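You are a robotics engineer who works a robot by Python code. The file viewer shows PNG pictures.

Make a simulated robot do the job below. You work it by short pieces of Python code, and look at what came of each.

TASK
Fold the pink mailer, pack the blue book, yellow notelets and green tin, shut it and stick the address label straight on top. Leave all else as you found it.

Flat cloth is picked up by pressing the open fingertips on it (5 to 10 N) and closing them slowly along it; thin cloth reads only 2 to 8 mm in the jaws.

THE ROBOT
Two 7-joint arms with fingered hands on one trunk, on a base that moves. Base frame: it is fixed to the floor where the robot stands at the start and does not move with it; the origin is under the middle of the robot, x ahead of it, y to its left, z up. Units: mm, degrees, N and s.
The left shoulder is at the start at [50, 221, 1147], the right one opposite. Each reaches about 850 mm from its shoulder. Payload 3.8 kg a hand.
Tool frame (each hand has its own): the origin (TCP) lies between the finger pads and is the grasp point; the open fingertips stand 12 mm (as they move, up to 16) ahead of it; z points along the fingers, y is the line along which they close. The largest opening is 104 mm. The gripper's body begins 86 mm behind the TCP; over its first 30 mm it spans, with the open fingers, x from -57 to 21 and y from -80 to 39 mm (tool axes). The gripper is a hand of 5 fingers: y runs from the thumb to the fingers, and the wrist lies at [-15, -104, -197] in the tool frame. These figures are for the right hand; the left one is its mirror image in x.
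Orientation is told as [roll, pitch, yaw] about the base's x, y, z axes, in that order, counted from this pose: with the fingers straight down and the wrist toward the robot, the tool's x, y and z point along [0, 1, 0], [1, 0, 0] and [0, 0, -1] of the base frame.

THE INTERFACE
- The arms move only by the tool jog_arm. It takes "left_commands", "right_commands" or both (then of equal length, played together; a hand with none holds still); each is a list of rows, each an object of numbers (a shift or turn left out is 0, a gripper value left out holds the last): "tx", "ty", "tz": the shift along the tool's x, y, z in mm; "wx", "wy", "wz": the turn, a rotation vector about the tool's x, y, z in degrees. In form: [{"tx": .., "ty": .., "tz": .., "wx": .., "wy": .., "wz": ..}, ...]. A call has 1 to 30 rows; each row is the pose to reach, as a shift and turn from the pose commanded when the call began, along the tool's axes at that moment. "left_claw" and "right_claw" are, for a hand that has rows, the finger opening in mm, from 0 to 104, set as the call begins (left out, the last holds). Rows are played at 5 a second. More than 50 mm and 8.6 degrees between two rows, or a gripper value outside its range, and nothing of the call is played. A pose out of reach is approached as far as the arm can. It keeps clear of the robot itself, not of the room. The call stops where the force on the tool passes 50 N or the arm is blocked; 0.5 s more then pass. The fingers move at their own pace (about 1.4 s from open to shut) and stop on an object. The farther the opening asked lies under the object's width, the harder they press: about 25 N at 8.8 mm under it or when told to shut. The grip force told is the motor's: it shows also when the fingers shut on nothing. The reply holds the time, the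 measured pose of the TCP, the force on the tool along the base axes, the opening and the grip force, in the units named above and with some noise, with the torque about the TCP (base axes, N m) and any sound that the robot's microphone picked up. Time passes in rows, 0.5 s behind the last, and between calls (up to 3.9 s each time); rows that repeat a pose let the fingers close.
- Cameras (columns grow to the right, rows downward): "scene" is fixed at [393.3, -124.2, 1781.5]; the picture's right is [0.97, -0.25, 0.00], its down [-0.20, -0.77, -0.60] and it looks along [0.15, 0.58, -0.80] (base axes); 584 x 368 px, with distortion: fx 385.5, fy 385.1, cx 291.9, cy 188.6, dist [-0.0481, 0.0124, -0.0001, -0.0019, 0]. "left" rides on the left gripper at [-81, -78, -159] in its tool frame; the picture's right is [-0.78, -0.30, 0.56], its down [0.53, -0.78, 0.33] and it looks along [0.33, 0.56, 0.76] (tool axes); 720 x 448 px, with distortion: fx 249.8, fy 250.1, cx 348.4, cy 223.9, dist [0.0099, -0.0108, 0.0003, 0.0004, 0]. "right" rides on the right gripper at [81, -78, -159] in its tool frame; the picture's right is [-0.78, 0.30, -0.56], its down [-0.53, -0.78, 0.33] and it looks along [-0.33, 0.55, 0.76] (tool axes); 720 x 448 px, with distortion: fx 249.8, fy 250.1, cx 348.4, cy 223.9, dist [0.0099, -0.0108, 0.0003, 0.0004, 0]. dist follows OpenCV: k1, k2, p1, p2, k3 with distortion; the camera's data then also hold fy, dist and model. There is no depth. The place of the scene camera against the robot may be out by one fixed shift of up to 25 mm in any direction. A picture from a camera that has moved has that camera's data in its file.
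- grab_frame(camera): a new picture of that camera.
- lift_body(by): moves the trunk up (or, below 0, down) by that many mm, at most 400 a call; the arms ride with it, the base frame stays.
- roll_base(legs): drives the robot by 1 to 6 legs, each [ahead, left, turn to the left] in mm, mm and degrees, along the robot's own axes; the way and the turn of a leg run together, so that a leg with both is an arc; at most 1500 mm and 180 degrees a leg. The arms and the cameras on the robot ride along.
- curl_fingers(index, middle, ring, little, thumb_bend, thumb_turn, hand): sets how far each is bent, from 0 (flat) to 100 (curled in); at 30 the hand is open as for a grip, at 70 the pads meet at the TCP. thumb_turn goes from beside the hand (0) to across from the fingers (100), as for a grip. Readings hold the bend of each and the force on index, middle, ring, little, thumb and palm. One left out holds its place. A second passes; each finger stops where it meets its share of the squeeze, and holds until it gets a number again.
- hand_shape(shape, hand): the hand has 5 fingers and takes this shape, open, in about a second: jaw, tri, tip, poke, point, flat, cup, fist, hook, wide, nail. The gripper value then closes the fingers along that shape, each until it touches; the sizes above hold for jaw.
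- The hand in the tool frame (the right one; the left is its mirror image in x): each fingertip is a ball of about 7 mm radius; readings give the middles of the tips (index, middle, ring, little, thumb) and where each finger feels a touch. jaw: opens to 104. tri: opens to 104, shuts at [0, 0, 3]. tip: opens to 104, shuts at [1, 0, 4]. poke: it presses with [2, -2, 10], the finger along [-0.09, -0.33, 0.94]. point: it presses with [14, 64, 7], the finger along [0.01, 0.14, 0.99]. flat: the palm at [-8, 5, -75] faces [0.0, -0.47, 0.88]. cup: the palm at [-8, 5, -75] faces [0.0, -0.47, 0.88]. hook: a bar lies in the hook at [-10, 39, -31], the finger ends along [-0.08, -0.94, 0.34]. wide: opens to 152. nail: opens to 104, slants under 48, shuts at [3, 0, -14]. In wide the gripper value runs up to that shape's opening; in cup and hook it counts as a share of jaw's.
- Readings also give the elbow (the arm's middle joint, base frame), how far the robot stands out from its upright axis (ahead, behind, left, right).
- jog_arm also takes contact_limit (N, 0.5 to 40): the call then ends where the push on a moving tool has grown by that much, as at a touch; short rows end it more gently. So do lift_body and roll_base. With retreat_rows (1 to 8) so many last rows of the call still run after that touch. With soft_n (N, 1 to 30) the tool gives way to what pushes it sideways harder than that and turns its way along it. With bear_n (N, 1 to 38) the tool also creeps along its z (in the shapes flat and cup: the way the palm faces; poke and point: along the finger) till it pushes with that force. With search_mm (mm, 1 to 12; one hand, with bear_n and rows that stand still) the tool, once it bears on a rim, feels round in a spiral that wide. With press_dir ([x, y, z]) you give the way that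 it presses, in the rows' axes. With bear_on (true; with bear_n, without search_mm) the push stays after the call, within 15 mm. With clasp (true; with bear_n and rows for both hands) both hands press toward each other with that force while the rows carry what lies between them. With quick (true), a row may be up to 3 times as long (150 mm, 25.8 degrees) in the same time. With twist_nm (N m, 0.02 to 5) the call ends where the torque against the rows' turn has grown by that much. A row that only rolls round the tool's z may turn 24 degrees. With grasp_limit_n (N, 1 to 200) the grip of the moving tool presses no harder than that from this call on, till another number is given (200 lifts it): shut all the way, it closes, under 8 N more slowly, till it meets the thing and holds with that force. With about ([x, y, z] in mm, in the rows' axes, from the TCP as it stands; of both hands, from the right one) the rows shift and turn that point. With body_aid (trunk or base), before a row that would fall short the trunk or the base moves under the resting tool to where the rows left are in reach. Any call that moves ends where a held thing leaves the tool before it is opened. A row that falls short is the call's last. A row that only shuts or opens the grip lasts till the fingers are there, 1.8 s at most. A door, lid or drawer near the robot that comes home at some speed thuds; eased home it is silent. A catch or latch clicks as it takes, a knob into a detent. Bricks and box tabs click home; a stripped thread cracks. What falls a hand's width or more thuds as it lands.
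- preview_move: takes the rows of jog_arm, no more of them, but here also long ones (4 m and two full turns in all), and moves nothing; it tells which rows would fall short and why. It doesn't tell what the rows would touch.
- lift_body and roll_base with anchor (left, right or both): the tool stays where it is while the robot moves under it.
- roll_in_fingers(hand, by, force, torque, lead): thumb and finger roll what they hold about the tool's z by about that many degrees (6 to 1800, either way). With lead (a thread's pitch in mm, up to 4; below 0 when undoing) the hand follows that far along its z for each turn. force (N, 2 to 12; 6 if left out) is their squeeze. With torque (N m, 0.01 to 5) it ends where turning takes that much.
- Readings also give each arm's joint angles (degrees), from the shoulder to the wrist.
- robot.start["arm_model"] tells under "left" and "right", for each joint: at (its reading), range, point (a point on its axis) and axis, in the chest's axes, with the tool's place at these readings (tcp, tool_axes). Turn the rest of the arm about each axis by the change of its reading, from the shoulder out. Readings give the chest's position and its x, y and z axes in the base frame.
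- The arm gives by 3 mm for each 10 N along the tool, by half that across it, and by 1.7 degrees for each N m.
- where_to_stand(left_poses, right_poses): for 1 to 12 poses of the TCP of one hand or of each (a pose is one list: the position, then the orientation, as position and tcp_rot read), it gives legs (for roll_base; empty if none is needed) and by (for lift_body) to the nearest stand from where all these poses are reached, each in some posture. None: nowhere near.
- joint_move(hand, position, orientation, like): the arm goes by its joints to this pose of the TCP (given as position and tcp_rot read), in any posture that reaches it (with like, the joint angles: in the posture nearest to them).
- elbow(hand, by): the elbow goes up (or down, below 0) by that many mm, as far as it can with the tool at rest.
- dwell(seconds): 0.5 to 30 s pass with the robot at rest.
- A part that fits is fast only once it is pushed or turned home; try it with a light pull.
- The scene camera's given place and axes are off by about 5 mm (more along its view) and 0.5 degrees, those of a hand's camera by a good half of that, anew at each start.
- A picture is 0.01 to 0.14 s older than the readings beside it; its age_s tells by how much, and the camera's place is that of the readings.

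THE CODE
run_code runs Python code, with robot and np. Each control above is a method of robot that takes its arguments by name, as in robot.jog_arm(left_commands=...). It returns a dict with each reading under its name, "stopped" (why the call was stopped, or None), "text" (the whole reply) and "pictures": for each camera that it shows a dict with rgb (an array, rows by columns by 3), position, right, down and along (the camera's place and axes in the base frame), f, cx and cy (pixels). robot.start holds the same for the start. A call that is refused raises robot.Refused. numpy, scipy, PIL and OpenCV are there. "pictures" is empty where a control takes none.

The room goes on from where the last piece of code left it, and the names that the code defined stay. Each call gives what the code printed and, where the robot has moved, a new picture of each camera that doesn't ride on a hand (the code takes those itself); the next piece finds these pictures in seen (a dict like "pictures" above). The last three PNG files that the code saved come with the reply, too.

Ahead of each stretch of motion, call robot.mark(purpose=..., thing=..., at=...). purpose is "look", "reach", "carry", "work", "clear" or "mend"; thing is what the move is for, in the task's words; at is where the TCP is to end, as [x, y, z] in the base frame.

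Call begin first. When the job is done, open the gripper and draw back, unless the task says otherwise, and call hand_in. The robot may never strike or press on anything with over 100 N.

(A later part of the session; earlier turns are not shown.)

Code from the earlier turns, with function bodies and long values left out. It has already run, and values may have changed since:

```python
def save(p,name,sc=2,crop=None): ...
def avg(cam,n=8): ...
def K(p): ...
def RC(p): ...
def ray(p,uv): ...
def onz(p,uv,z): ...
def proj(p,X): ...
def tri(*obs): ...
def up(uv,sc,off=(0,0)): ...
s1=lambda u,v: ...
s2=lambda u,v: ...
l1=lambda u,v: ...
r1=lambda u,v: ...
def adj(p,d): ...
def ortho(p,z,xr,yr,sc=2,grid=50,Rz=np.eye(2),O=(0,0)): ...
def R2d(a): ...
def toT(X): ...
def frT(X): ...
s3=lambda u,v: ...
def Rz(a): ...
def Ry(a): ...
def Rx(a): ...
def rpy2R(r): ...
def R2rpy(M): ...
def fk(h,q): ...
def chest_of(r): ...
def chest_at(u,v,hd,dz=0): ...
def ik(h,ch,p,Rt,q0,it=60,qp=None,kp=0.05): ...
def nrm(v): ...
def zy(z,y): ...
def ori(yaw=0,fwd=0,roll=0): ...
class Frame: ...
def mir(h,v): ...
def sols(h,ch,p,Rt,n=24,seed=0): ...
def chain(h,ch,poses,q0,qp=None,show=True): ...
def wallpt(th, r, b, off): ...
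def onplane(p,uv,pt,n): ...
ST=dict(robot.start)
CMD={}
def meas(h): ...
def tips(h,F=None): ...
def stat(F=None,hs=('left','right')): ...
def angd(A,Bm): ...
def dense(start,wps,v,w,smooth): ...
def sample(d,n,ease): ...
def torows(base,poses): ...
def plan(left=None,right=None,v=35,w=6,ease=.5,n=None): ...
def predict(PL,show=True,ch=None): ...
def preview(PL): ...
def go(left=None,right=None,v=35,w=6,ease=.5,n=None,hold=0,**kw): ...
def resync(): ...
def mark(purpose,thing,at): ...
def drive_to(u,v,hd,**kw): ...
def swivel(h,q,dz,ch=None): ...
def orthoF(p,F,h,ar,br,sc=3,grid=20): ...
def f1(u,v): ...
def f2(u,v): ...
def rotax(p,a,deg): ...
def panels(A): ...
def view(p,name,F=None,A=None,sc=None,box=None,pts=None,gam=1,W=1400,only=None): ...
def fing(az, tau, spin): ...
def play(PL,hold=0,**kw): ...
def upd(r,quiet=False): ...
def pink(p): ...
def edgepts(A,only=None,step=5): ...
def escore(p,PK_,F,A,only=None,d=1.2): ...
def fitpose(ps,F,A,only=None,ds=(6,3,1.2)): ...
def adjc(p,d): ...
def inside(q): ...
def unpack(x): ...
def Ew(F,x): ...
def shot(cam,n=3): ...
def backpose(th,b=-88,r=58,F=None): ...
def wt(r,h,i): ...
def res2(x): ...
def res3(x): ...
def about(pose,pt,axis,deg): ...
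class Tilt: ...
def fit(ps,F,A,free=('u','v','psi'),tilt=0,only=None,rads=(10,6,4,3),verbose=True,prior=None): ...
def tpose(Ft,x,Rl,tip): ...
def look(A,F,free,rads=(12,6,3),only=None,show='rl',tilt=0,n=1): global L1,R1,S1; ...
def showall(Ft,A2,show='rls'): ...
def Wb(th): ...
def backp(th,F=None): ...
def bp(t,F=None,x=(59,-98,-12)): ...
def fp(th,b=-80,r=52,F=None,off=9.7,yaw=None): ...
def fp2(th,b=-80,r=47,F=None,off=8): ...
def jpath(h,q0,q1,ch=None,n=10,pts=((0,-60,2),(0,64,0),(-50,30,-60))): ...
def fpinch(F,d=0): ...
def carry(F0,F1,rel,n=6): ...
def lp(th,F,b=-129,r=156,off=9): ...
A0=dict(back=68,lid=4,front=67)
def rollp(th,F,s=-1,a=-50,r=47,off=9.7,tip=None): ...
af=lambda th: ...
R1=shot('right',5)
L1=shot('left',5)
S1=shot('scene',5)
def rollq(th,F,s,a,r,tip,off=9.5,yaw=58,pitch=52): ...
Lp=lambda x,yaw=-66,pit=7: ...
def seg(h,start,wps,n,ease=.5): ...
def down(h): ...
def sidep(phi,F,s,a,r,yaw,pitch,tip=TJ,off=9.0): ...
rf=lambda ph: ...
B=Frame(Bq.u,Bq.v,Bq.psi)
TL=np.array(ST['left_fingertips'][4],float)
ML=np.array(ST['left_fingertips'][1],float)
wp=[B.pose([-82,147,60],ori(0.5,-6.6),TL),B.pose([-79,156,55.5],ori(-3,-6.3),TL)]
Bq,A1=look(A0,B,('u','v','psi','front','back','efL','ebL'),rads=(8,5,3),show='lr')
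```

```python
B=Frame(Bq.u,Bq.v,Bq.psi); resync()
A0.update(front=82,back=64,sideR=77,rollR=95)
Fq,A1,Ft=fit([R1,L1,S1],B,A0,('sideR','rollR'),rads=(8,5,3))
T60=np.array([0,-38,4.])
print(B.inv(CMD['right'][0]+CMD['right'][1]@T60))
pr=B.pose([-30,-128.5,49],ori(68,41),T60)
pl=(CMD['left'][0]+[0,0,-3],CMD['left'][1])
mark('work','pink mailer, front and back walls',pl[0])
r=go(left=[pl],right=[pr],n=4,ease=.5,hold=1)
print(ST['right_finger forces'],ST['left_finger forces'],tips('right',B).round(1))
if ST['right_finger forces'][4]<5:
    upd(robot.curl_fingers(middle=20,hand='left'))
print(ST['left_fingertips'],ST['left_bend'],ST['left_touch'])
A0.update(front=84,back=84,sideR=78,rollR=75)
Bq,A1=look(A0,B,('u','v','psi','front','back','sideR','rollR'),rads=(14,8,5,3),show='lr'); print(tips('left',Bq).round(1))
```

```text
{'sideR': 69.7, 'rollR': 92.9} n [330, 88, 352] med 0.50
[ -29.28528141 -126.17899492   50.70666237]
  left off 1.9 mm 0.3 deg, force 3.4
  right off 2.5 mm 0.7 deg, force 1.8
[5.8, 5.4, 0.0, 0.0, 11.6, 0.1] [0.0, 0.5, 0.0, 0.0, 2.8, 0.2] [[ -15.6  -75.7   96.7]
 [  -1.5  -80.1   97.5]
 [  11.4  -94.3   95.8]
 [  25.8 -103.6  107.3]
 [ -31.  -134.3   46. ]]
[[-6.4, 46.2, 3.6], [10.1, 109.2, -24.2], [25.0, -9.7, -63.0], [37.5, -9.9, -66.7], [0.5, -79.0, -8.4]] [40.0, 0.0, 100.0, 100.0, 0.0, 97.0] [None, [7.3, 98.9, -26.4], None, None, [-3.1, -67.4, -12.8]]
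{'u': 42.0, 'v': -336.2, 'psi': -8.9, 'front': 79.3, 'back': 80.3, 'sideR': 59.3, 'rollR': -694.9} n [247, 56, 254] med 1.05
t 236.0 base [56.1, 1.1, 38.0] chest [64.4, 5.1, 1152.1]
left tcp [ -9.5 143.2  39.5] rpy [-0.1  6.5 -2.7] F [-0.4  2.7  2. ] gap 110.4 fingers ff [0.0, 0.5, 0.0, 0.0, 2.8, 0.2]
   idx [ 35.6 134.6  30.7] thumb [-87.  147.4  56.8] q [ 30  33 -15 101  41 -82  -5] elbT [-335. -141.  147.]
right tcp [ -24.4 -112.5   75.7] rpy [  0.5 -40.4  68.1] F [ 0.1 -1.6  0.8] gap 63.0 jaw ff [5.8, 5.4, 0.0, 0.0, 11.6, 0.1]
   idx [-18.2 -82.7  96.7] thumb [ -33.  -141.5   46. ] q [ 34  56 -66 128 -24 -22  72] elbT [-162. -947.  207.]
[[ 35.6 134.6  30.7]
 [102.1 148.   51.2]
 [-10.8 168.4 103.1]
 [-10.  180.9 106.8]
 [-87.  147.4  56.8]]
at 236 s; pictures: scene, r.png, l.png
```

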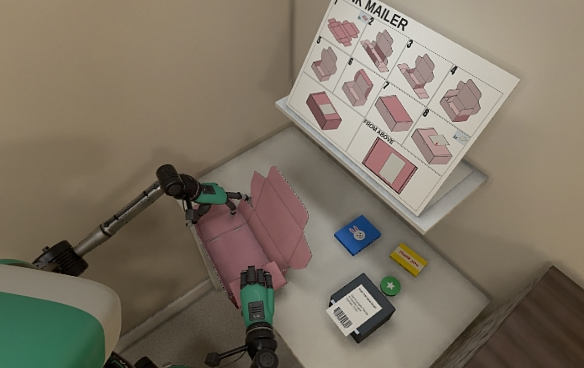

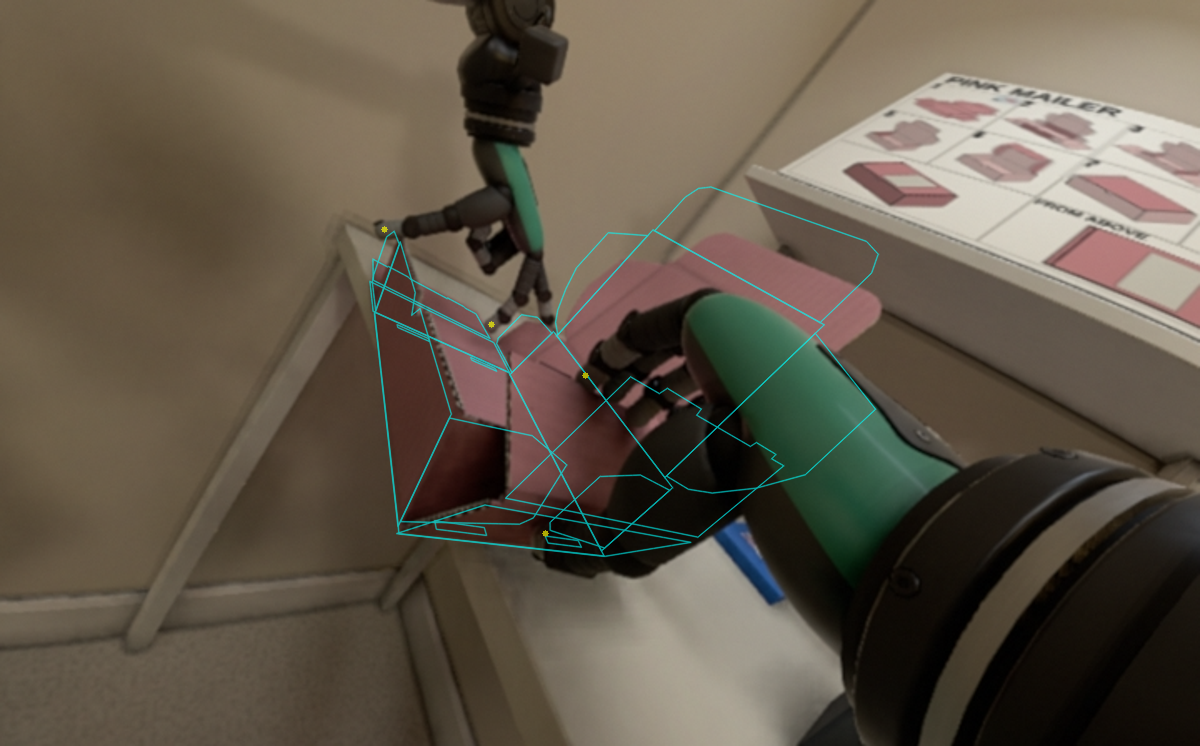

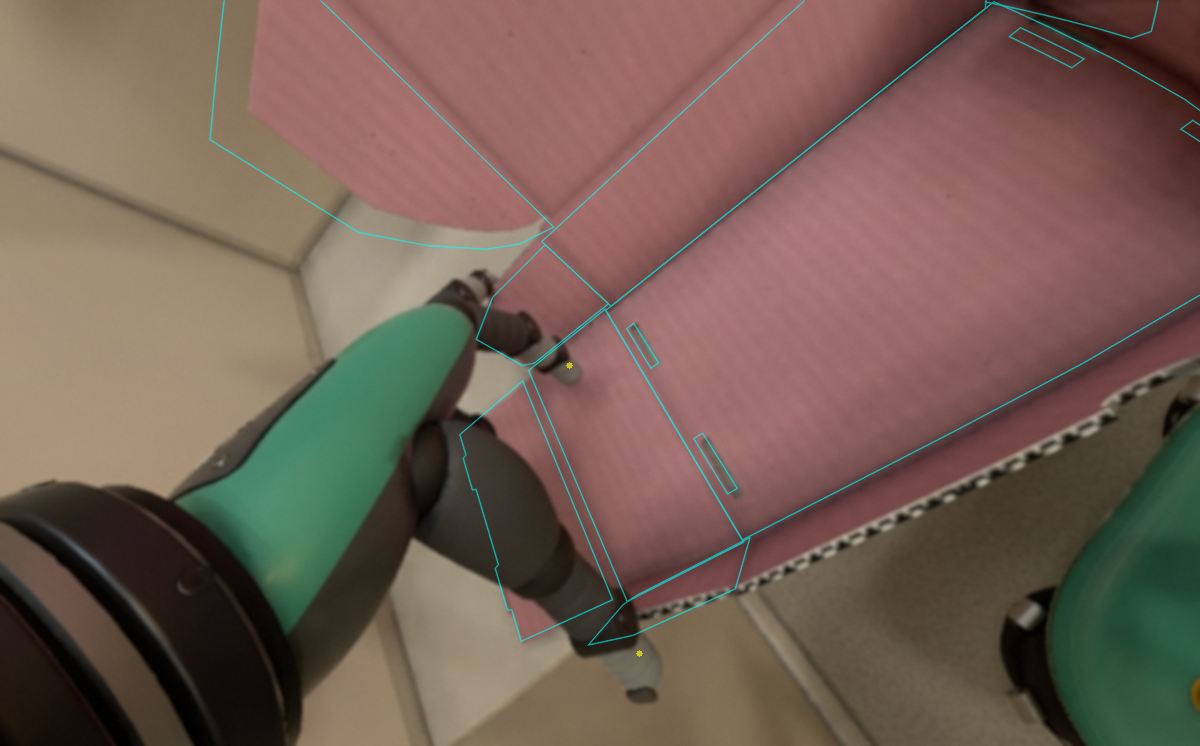

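```python
A0.update(front=79,back=67,sideR=65,rollR=97)
Fq,A1,Ft=fit([R1,L1,S1],Frame(41,-337,-8.9),A0,('u','v','psi','front','back'),rads=(10,6,3),only=['base','front','back','lid','tuck','dust','sideL','inL','efL','ebL'])
Fq,A1,Ft=fit([R1,L1,S1],Fq,A1,('sideR','rollR'),rads=(8,5,3),only=['sideR','inR'])
view(R1,'r.png',Fq,A1,box=(210,160,470,360),W=1400,gam=.7,pts=tips('right')); view(R1,'r0.png',box=(210,160,470,360),W=1400,gam=.7)
view(S1,'s.png',Fq,A1,box=(170,150,330,330),W=1100,pts=tips('right'))
print(tips('right',Fq).round(1)); print(ST['right_fingertips'],ST['right_touch'])
```

```text
{'u': 41.9, 'v': -336.3, 'psi': -8.9, 'front': 79.3, 'back': 67.5} n [308, 91, 287] med 0.61
{'sideR': 59.0, 'rollR': 93.6} n [25, 0, 23] med 1.59
[[ -18.1  -82.6   96.7]
 [  -3.8  -86.9   97.5]
 [   9.2 -101.    95.8]
 [  23.6 -110.1  107.3]
 [ -32.9 -141.4   46. ]]
[[5.3, 36.4, 3.5], [-9.5, 38.0, 3.6], [-26.8, 30.6, -0.6], [-43.5, 35.7, -11.5], [-2.9, -42.2, 3.1]] [[4.7, 32.4, 7.1], [-13.2, 37.4, 11.3], None, None, [-2.3, -36.9, 3.1]]
at 236 s; pictures: r.png, r0.png, s.png
```

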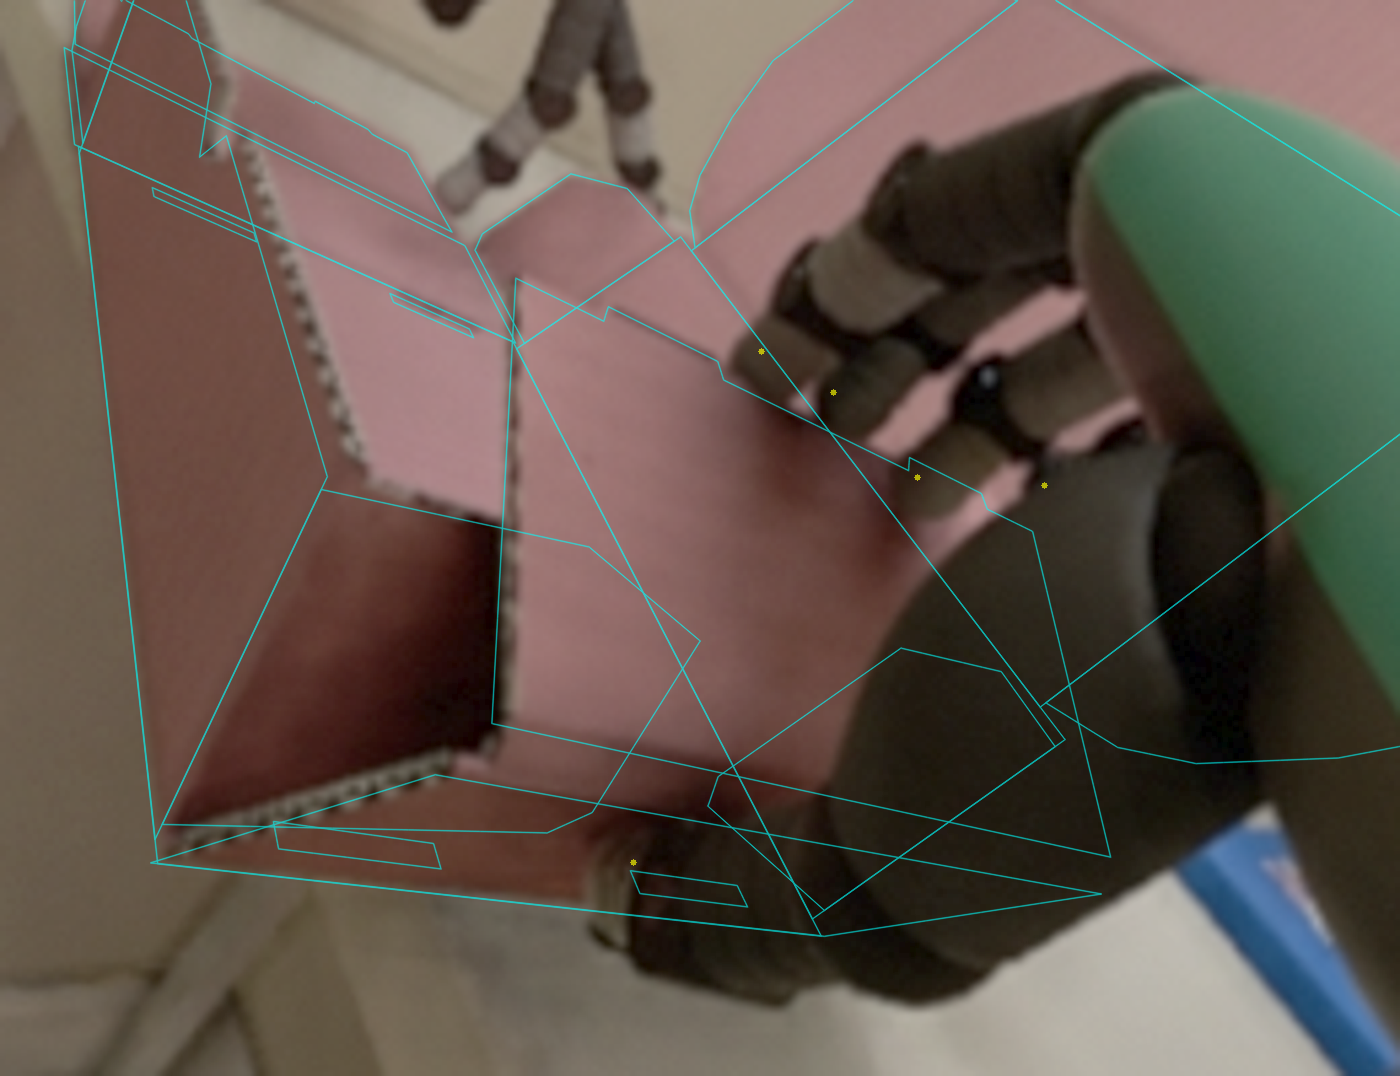

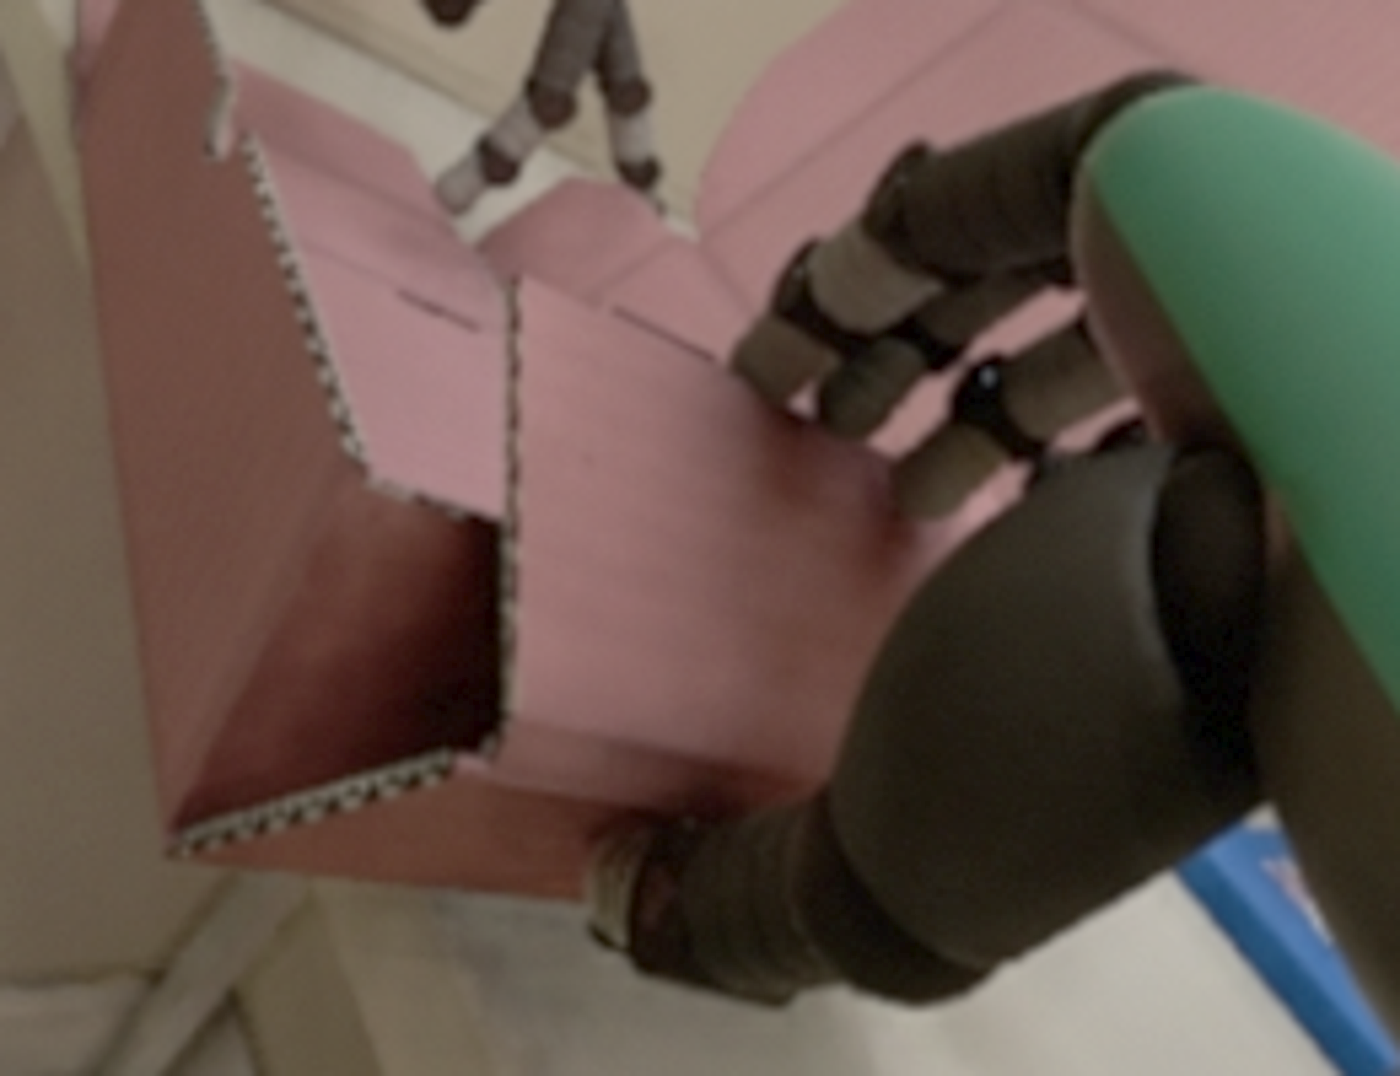

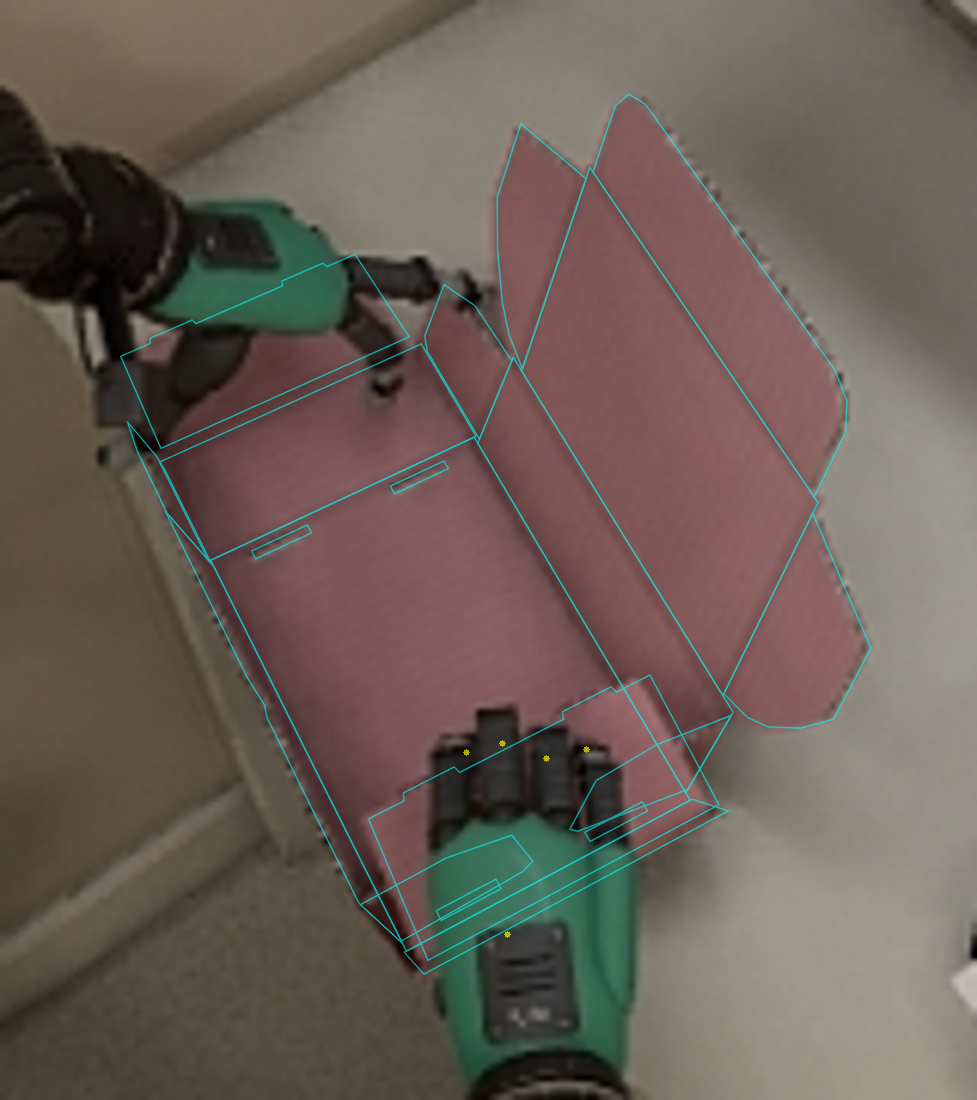

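```python
A0.update(A1); B=Frame(Fq.u,Fq.v,Fq.psi)
upd(robot.curl_fingers(middle=20,hand='left'))
print(ST['left_fingertips'],ST['left_bend'],ST['left_touch'])
A0.update(front=82,back=84)
def look2(A,F,free,rads=(12,6,3),only=None,show='rl',n=1):
    global R1,L1,S1
    R1=shot('right',n); L1=shot('left',n); S1=shot('scene',n)
    Fq,A2,Ft=fit([R1,L1,S1],F,A,free,rads=rads,only=only); stat(Fq)
    pt=np.r_[tips('right'),tips('left')]
    if 'r' in show: view(R1,'r.png',Ft,A2,pts=pt,W=1200)
    if 'l' in show: view(L1,'l.png',Ft,A2,pts=pt,W=1200)
    if 's' in show:
        c=proj(S1,Ft.o+[0,0,70])[0]; view(S1,'s.png',Ft,A2,pts=pt,box=(int(c[0]-90),int(c[1]-90),int(c[0]+90),int(c[1]+80)),W=1000)
    return Fq,A2
MAIN=['base','front','back','lid','tuck','dust','sideL','inL','efL','ebL']
Bq,A1=look2(A0,B,('u','v','psi','front','back'),rads=(14,8,5,3),only=MAIN,show='lrs'); print(tips('left',Bq).round(1))
```

```text
[[-6.4, 46.2, 3.6], [12.3, 98.5, -12.9], [25.0, -9.7, -63.0], [37.5, -9.9, -66.7], [1.2, -76.5, -6.8]] [40.0, 6.0, 100.0, 100.0, 0.0, 97.0] [None, [8.9, 87.6, -22.0], None, None, [-3.6, -66.0, -12.0]]
{'u': 41.9, 'v': -334.7, 'psi': -8.8, 'front': 80.0, 'back': 79.5} n [231, 67, 207] med 1.07
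t 237.7 base [56.2, 1.1, 38.0] chest [65.3, 5.0, 1152.6]
left tcp [ -7.9 142.2  41.9] rpy [ 0.   5.7 -2.6] F [0.3 1.3 5.2] gap 108.9 fingers ff [0.0, 4.5, 0.1, 0.0, 2.1, 0.0]
   idx [ 37.4 133.8  33.7] thumb [-83.2 146.8  56.3] q [ 30  32 -15 102  41 -81  -4] elbT [-332. -146.  146.]
right tcp [ -24.4 -114.2   76.1] rpy [  0.4 -40.6  68.3] F [-0.2 -1.6  0.9] gap 62.9 jaw ff [3.7, 3.8, 0.0, 0.0, 7.3, 0.0]
   idx [-18.3 -83.   97.7] thumb [ -33.2 -142.4   46.1] q [ 34  56 -66 128 -24 -22  72] elbT [-162. -947.  207.]
[[ 37.4 133.8  33.7]
 [ 91.8 150.1  45. ]
 [-10.2 167.3 105.6]
 [ -9.5 179.8 109.3]
 [-83.2 146.8  56.3]]
at 238 s; pictures: scene, r.png, l.png, s.png
```

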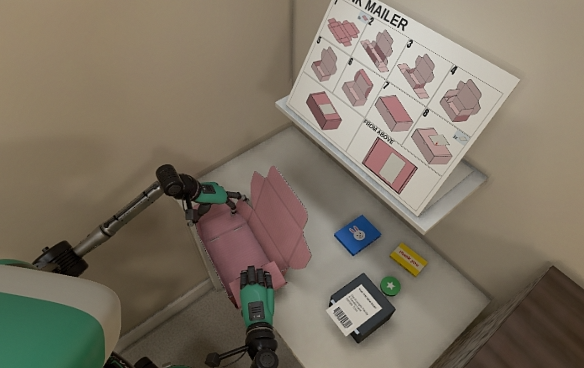

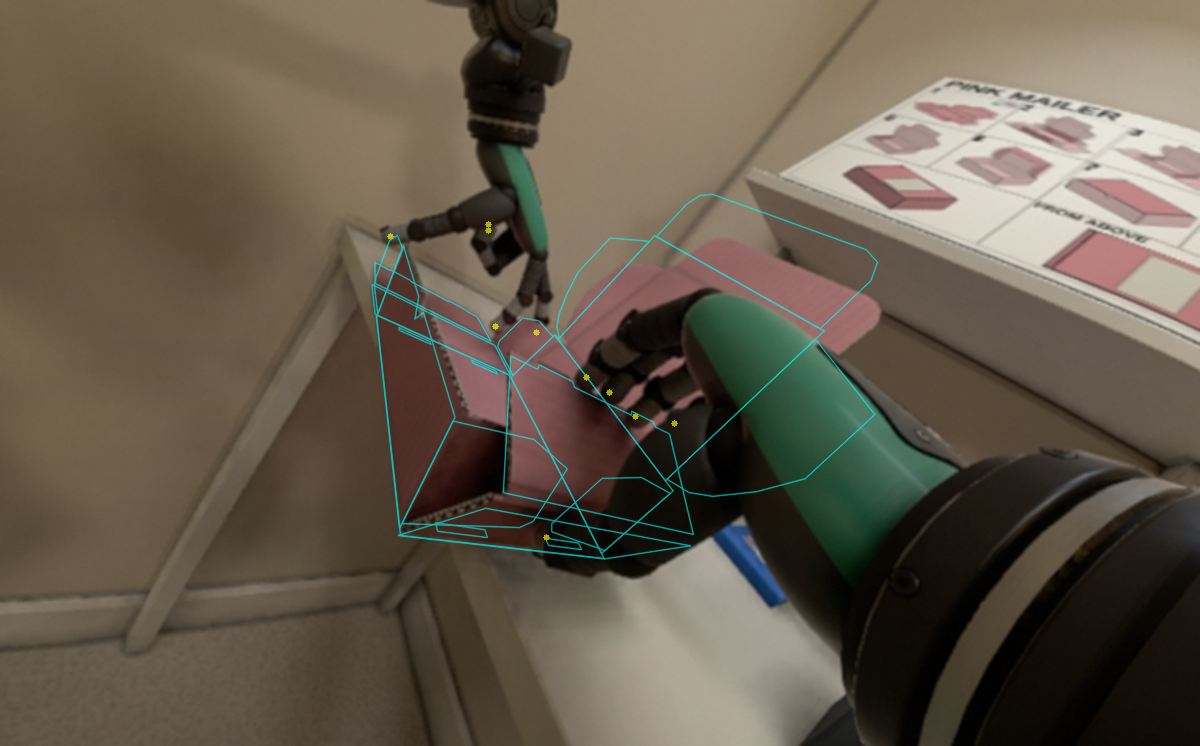

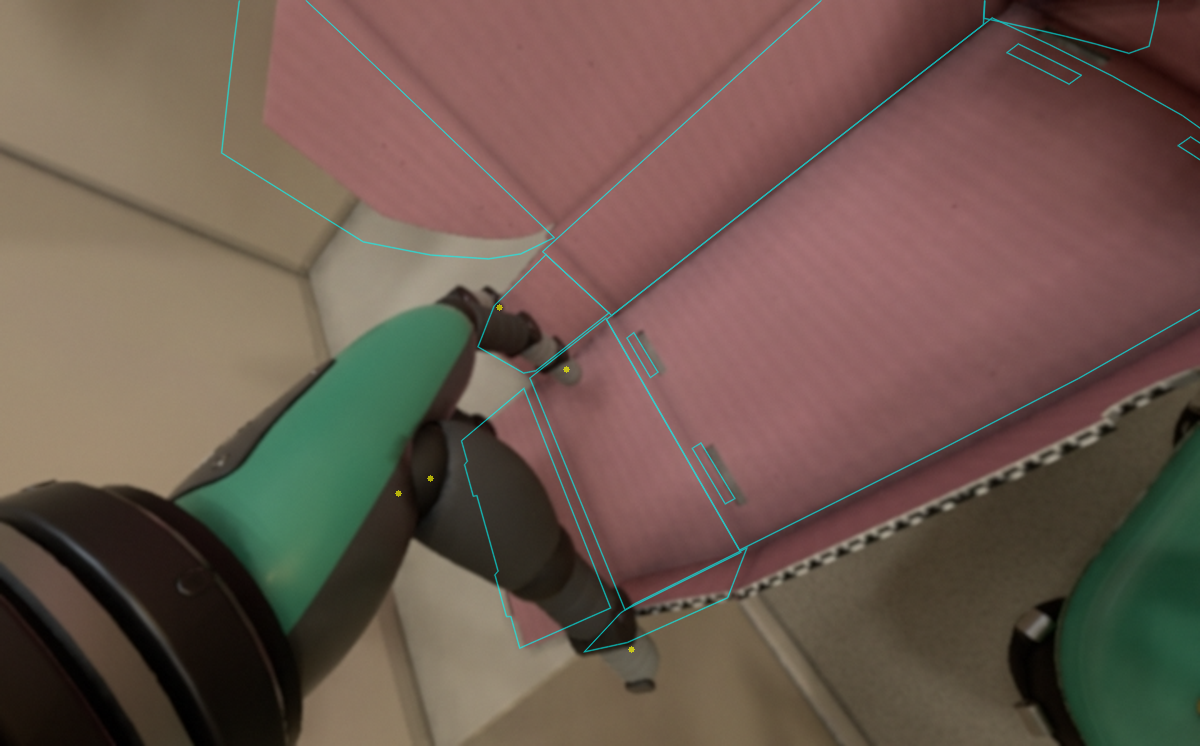

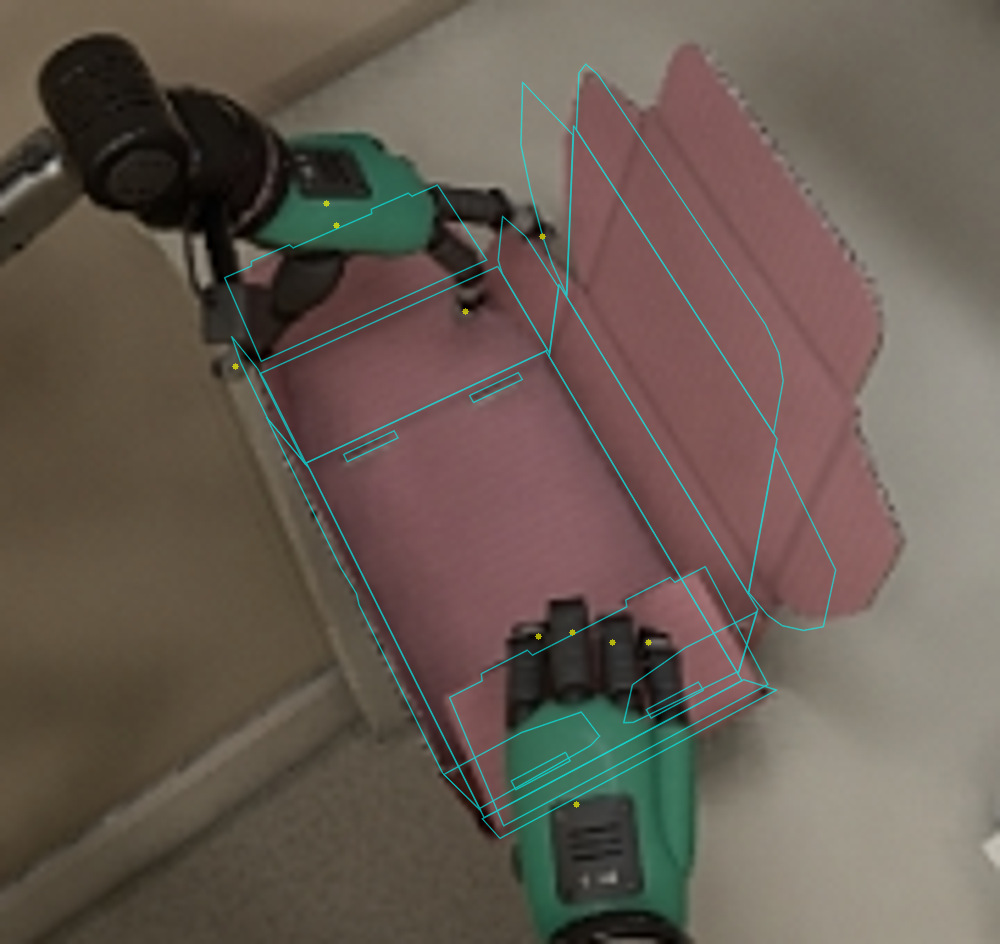

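```python
import inspect
src=inspect.getsource(fit)
src=src.replace("def fit(","def fit(").replace("Ft=Tilt(Fr,EDGE,VAX,-d['tilt']); return d,Fr,Ft","Ft=Tilt(Fr,EDGE,VAX,-d['tilt']); Ft=RollF(Ft,d.get('lift',0)); return d,Fr,Ft")
class RollF(Frame):
    # the box turned about its left (lift>0) or right (lift<0) side crease
    def __init__(s,F,deg):
        s.u,s.v,s.psi=getattr(F,'u',0),getattr(F,'v',0),getattr(F,'psi',0); piv=np.array([0,110. if deg>=0 else -110.,0]); Q=Rx(-deg)
        s.R=F.R@Q; s.o=F.o+F.R@(piv-Q@piv)
exec(src)
A0.update(front=80,back=69,ebL=8,efL=2,lift=1.5)
M2=['base','front','back','lid','tuck','dust','efL','ebL']
Fq,A1,Ft=fit([R1,L1,S1],B,A0,('u','v','psi','front','back','lift','ebL','efL'),rads=(10,6,3),only=M2)
Fq,A1,Ft=fit([R1,L1,S1],Fq,A1,('sideR','rollR','sideL'),rads=(8,5,3),only=['sideR','inR','sideL','inL'])
pt=np.r_[tips('right'),tips('left')]
view(R1,'r.png',Ft,A1,box=(200,110,560,370),W=1400,gam=.7,pts=pt); view(L1,'l.png',Ft,A1,pts=pt,W=1300)
print(Ft.inv(tips('right')).round(1),Ft.inv(tips('left')).round(1))
P_=panels(A1); print(P_['ebR'].round(1),P_['inR'][[0,1,2]].round(1))
```

```text
{'u': 38.0, 'v': -340.4, 'psi': -9.2, 'front': 82.4, 'back': 66.8, 'lift': 1.9, 'ebL': 12.2, 'efL': 10.2} n [249, 80, 277] med 0.50
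{'sideR': 59.0, 'rollR': 99.7, 'sideL': 2.4} n [77, 22, 45] med 1.00
[[ -14.8  -80.    91.5]
 [  -0.5  -85.6   91.7]
 [  13.4  -98.    89.8]
 [  25.7 -110.7   99.5]
 [ -29.2 -137.8   38. ]] [[ 39.3 139.2  34.7]
 [ 93.7 155.4  46.5]
 [ -8.5 170.  107.6]
 [ -7.8 182.3 111.7]
 [-81.4 150.5  57.6]]
[[  71.2 -106.     4.3]
 [  16.1 -108.1   27.9]
 [  12.5 -108.3   34.8]
 [  27.5 -108.3   69.8]
 [  57.4 -107.4   71.1]
 [  94.  -106.    57.6]] [[ -67.5 -140.4   62.6]
 [  67.5 -140.4   62.6]
 [  65.   -83.1   84.9]]
at 238 s; pictures: r.png, l.png
```

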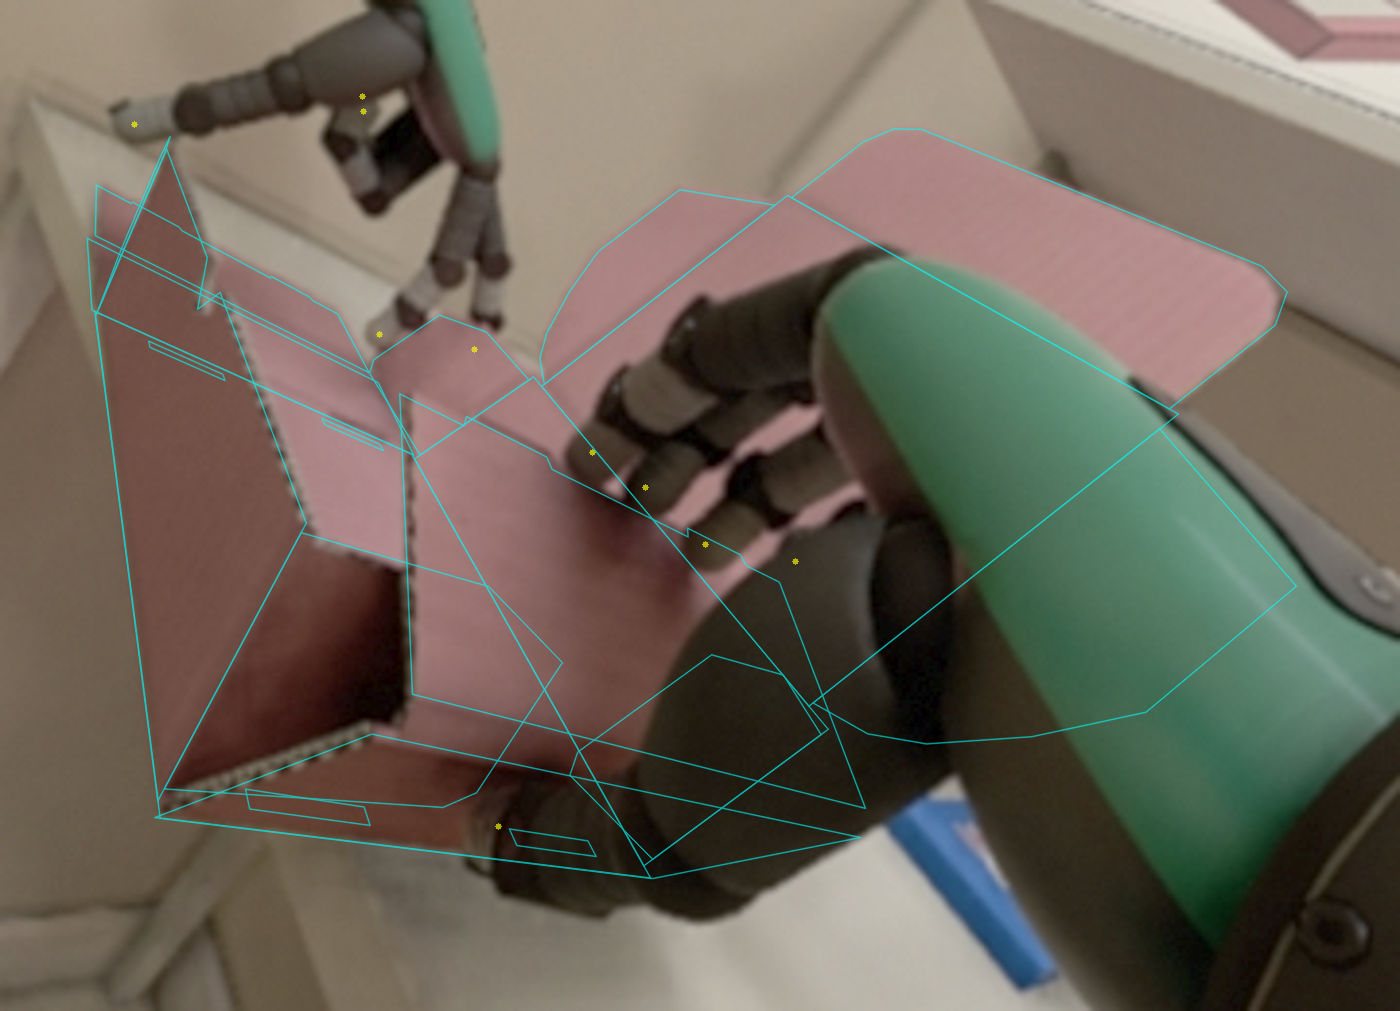

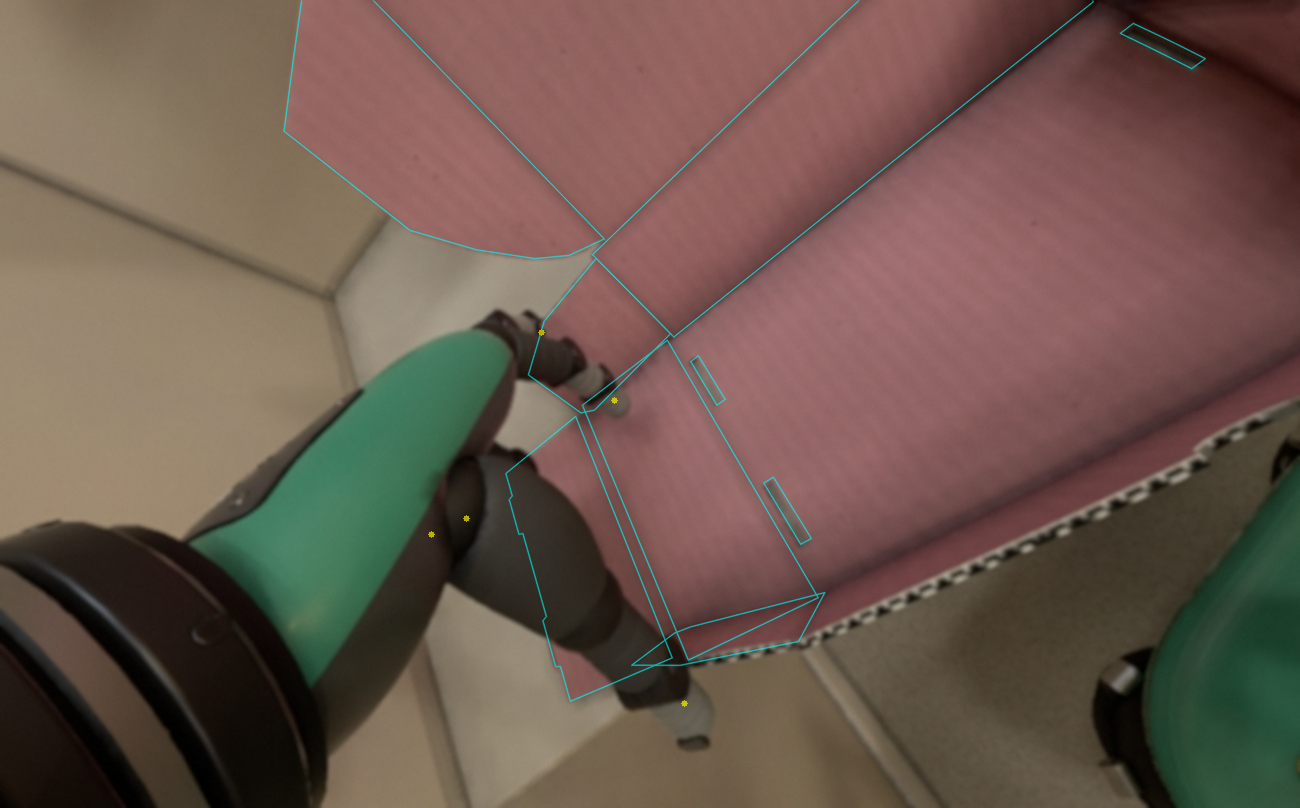

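```python
B=Frame(Fq.u,Fq.v,Fq.psi); A0.update(A1); CMD['left']=meas('left')
TL=np.array(ST['left_fingertips'][4],float); t0=tips('left',B)[4]; print(t0.round(1), R2rpy(B.R.T@CMD['left'][1]).round(1))
wp=[B.pose(t0+[0,-2,1.5],ori(-2,-1.2),TL)]
r=go(left=wp,n=7,ease=.3,hold=3)
print(ST['left_fingertips'],ST['left_bend'],ST['left_touch'])
A0.update(back=76,lift=.5)
Bq,A1=look2(A0,B,('u','v','psi','front','back','lift','ebL','efL'),rads=(20,12,6,3),only=M2,show='lr'); print(tips('left',Bq).round(1))
```

```text
[-81.4 152.4  56.3] [ 0.   5.7 -2.2]
  left off 2.4 mm 1.2 deg, force 1.7
[[-6.4, 46.2, 3.6], [12.2, 84.9, -3.0], [25.0, -9.7, -63.0], [37.5, -9.9, -66.7], [2.2, -75.2, -6.5]] [40.0, 14.0, 100.0, 100.0, 7.0, 97.0] [None, [10.1, 76.6, -14.2], None, None, [-2.5, -64.0, -10.9]]
{'u': 39.9, 'v': -338.6, 'psi': -9.1, 'front': 81.5, 'back': 80.8, 'lift': 1.7, 'ebL': 12.0, 'efL': 9.8} n [261, 87, 258] med 0.57
t 239.9 base [56.1, 1.1, 38.0] chest [65.4, 5.5, 1152.6]
left tcp [ -6.6 145.1  47. ] rpy [-0.1  2.4 -2.4] F [0.1 0.9 1.4] gap 106.5 fingers ff [0.1, 1.0, 0.0, 0.0, 1.3, 0.0]
   idx [ 39.1 136.7  41.5] thumb [-81.3 150.5  56.6] q [ 27  33 -13 105  42 -78  -5] elbT [-347. -143.  144.]
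right tcp [ -22.3 -109.7   75.8] rpy [  0.5 -40.5  68.4] F [ 0.  -1.4  0.3] gap 44.6 jaw ff [0.4, 0.0, 0.0, 0.0, 0.9, 0.0]
   idx [-20.  -84.8  91. ] thumb [ -31.  -131.1   52.5] q [ 34  56 -66 128 -24 -22  72] elbT [-165. -949.  207.]
[[ 39.1 136.7  41.5]
 [ 78.8 153.7  46.4]
 [-12.6 170.5 110.3]
 [-12.1 183.  114. ]
 [-81.3 150.5  56.6]]
at 240 s; pictures: scene, r.png, l.png
```

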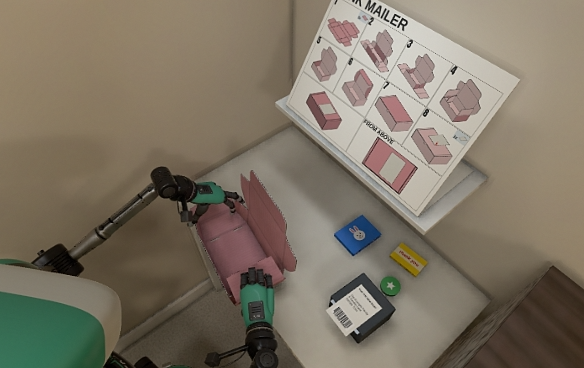

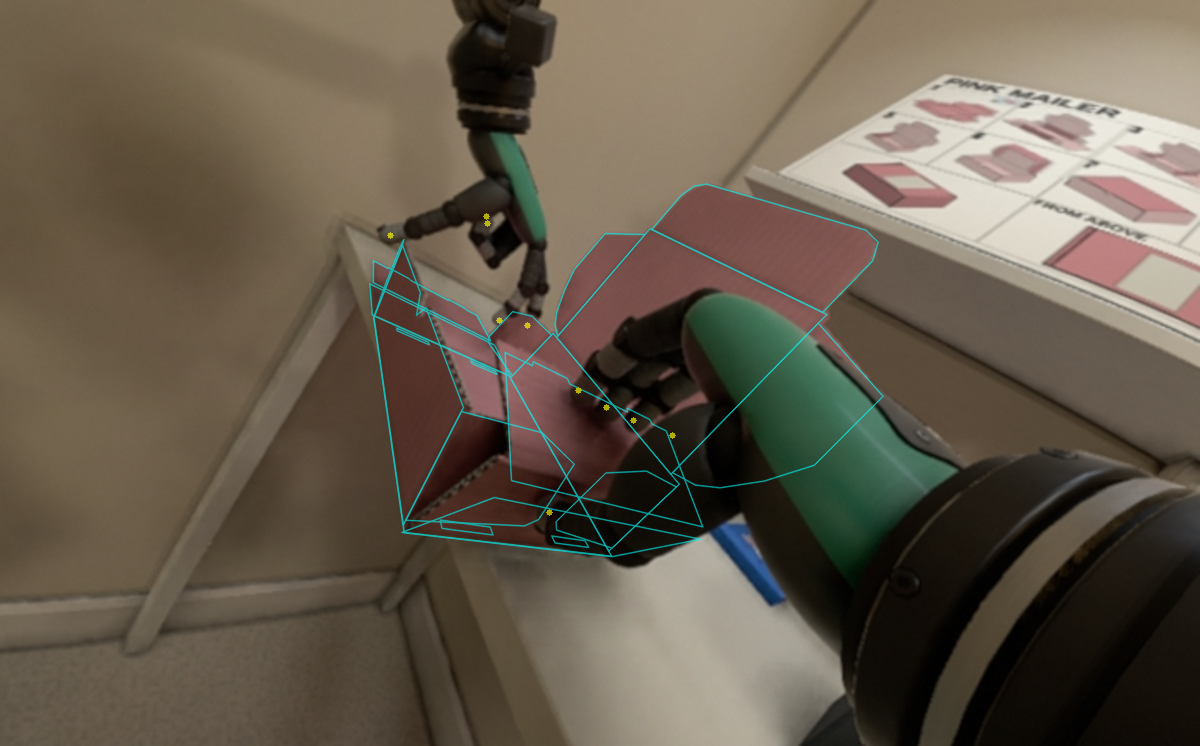

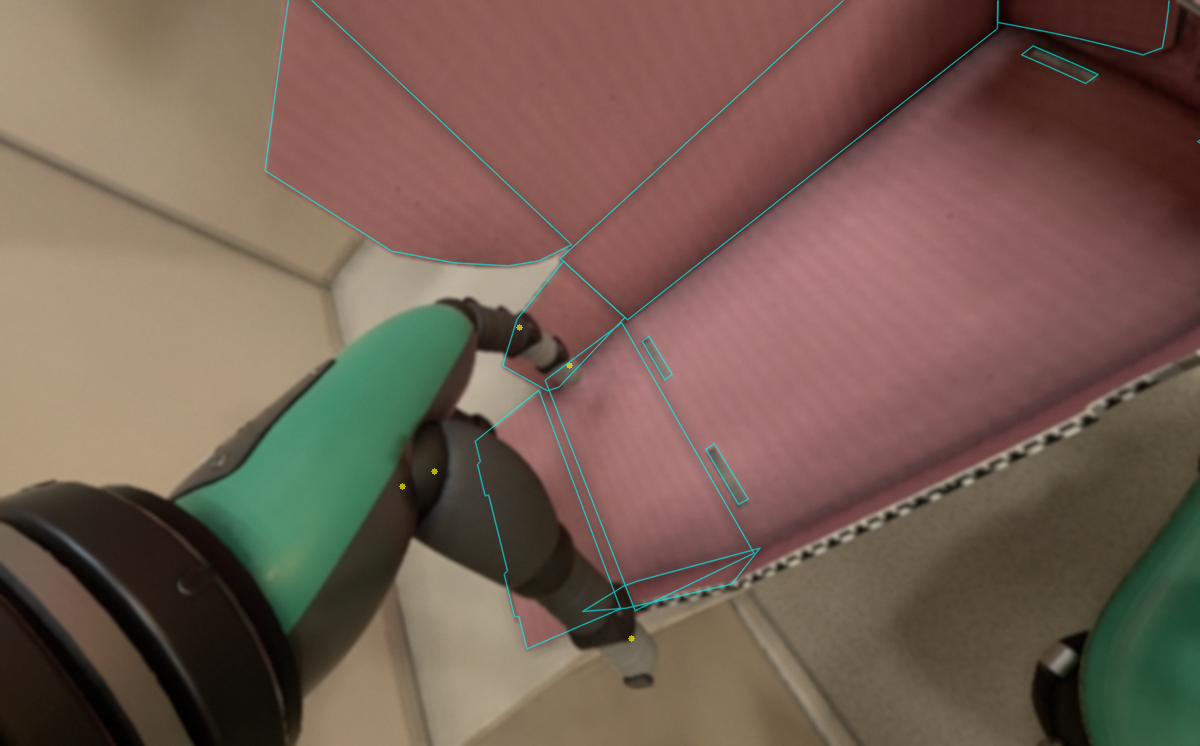

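```python
B=Frame(Bq.u,Bq.v,Bq.psi); A0.update(A1); CMD['left']=meas('left')
print(ST['right_fingertips'])
TL=np.array(ST['left_fingertips'][4],float); ML=np.array(ST['left_fingertips'][1],float); m0=tips('left',B)[1]
wp=[B.pose(m0+[-3,-2,.5],ori(5,-3.8),ML),B.pose(m0+[-7.5,-4,1],ori(13,-4.6),ML)]
for p,Rm in wp: print(B.inv(p+Rm@TL).round(1),B.inv(p+Rm@ML).round(1))
r=go(left=wp,n=8,ease=.4,hold=2)
print(ST['left_fingertips'],ST['left_bend'],ST['left_touch'])
A0.update(back=88,front=88,efL=0)
Bq,A1=look2(A0,B,('u','v','psi','front','back','lift','ebL','efL'),rads=(12,6,3),only=M2,show=''); print(tips('left',Bq).round(1))
A1.update(sideR=78,rollR=80)
Fq,A1,Ft=fit([R1,L1,S1],Bq,A1,('sideR','rollR'),rads=(10,5,3),only=['sideR','inR'])
pt=np.r_[tips('right'),tips('left')]
view(R1,'r.png',Ft,A1,box=(200,90,560,370),W=1400,gam=.7,pts=pt); view(L1,'l.png',Ft,A1,pts=pt,W=1300)
print(Ft.inv(tips('right')).round(1))
```

```text
[[7.0, 28.1, 4.1], [-10.8, 28.2, 3.1], [-27.3, 29.2, 0.3], [-43.3, 26.2, -12.5], [0.2, -32.7, 2.7]]
[-82.2 127.8  61. ] [ 75.8 151.7  46.9]
[-81.7 104.1  63.7] [ 71.3 149.7  47.4]
  left off 1.9 mm 0.3 deg, force 3.8
[[-6.4, 46.2, 3.6], [11.9, 74.3, 1.4], [25.0, -9.7, -63.0], [37.5, -9.9, -66.7], [2.7, -75.7, -6.2]] [40.0, 21.0, 100.0, 100.0, 7.0, 97.0] [None, [11.2, 67.0, 1.0], None, None, [-0.8, -69.1, -7.0]]
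{'u': 39.7, 'v': -344.0, 'psi': -8.8, 'front': 84.4, 'back': 88.2, 'lift': 0.7, 'ebL': 25.2, 'efL': 1.7} n [258, 78, 237] med 0.58
t 242.4 base [56.1, 1.1, 38.0] chest [65.4, 5.5, 1152.6]
left tcp [ -7.7 122.6  52. ] rpy [ 0.2  4.4 12.9] F [-0.6  2.8  2.5] gap 108.0 fingers ff [0.0, 1.1, 0.0, 0.0, 3.4, 0.1]
   idx [ 38.4 126.5  44.8] thumb [-81.4 108.5  64. ] q [ 27  29 -17 110  27 -85  15] elbT [-337. -163.  131.]
right tcp [ -23.5 -104.4   75.7] rpy [  0.5 -40.4  68.1] F [ 0.4 -1.9  0.6] gap 46.8 jaw ff [0.1, 0.0, 0.0, 0.0, 1.7, 0.0]
   idx [-19.3 -79.1  91.5] thumb [ -32.1 -127.6   51.2] q [ 34  56 -66 128 -24 -22  72] elbT [-165. -949.  207.]
[[ 38.4 126.5  44.8]
 [ 61.8 150.6  44.9]
 [-17.9 145.6 115.6]
 [-20.6 157.8 119.4]
 [-81.4 108.5  64. ]]
{'sideR': 67.5, 'rollR': 78.5} n [26, 4, 28] med 1.36
[[ -19.3  -80.2   89.1]
 [  -4.7  -87.7   89.1]
 [  10.3  -94.8   91.7]
 [  21.3 -110.7   99.2]
 [ -32.1 -128.3   48.3]]
at 242 s; pictures: scene, r.png, l.png
```

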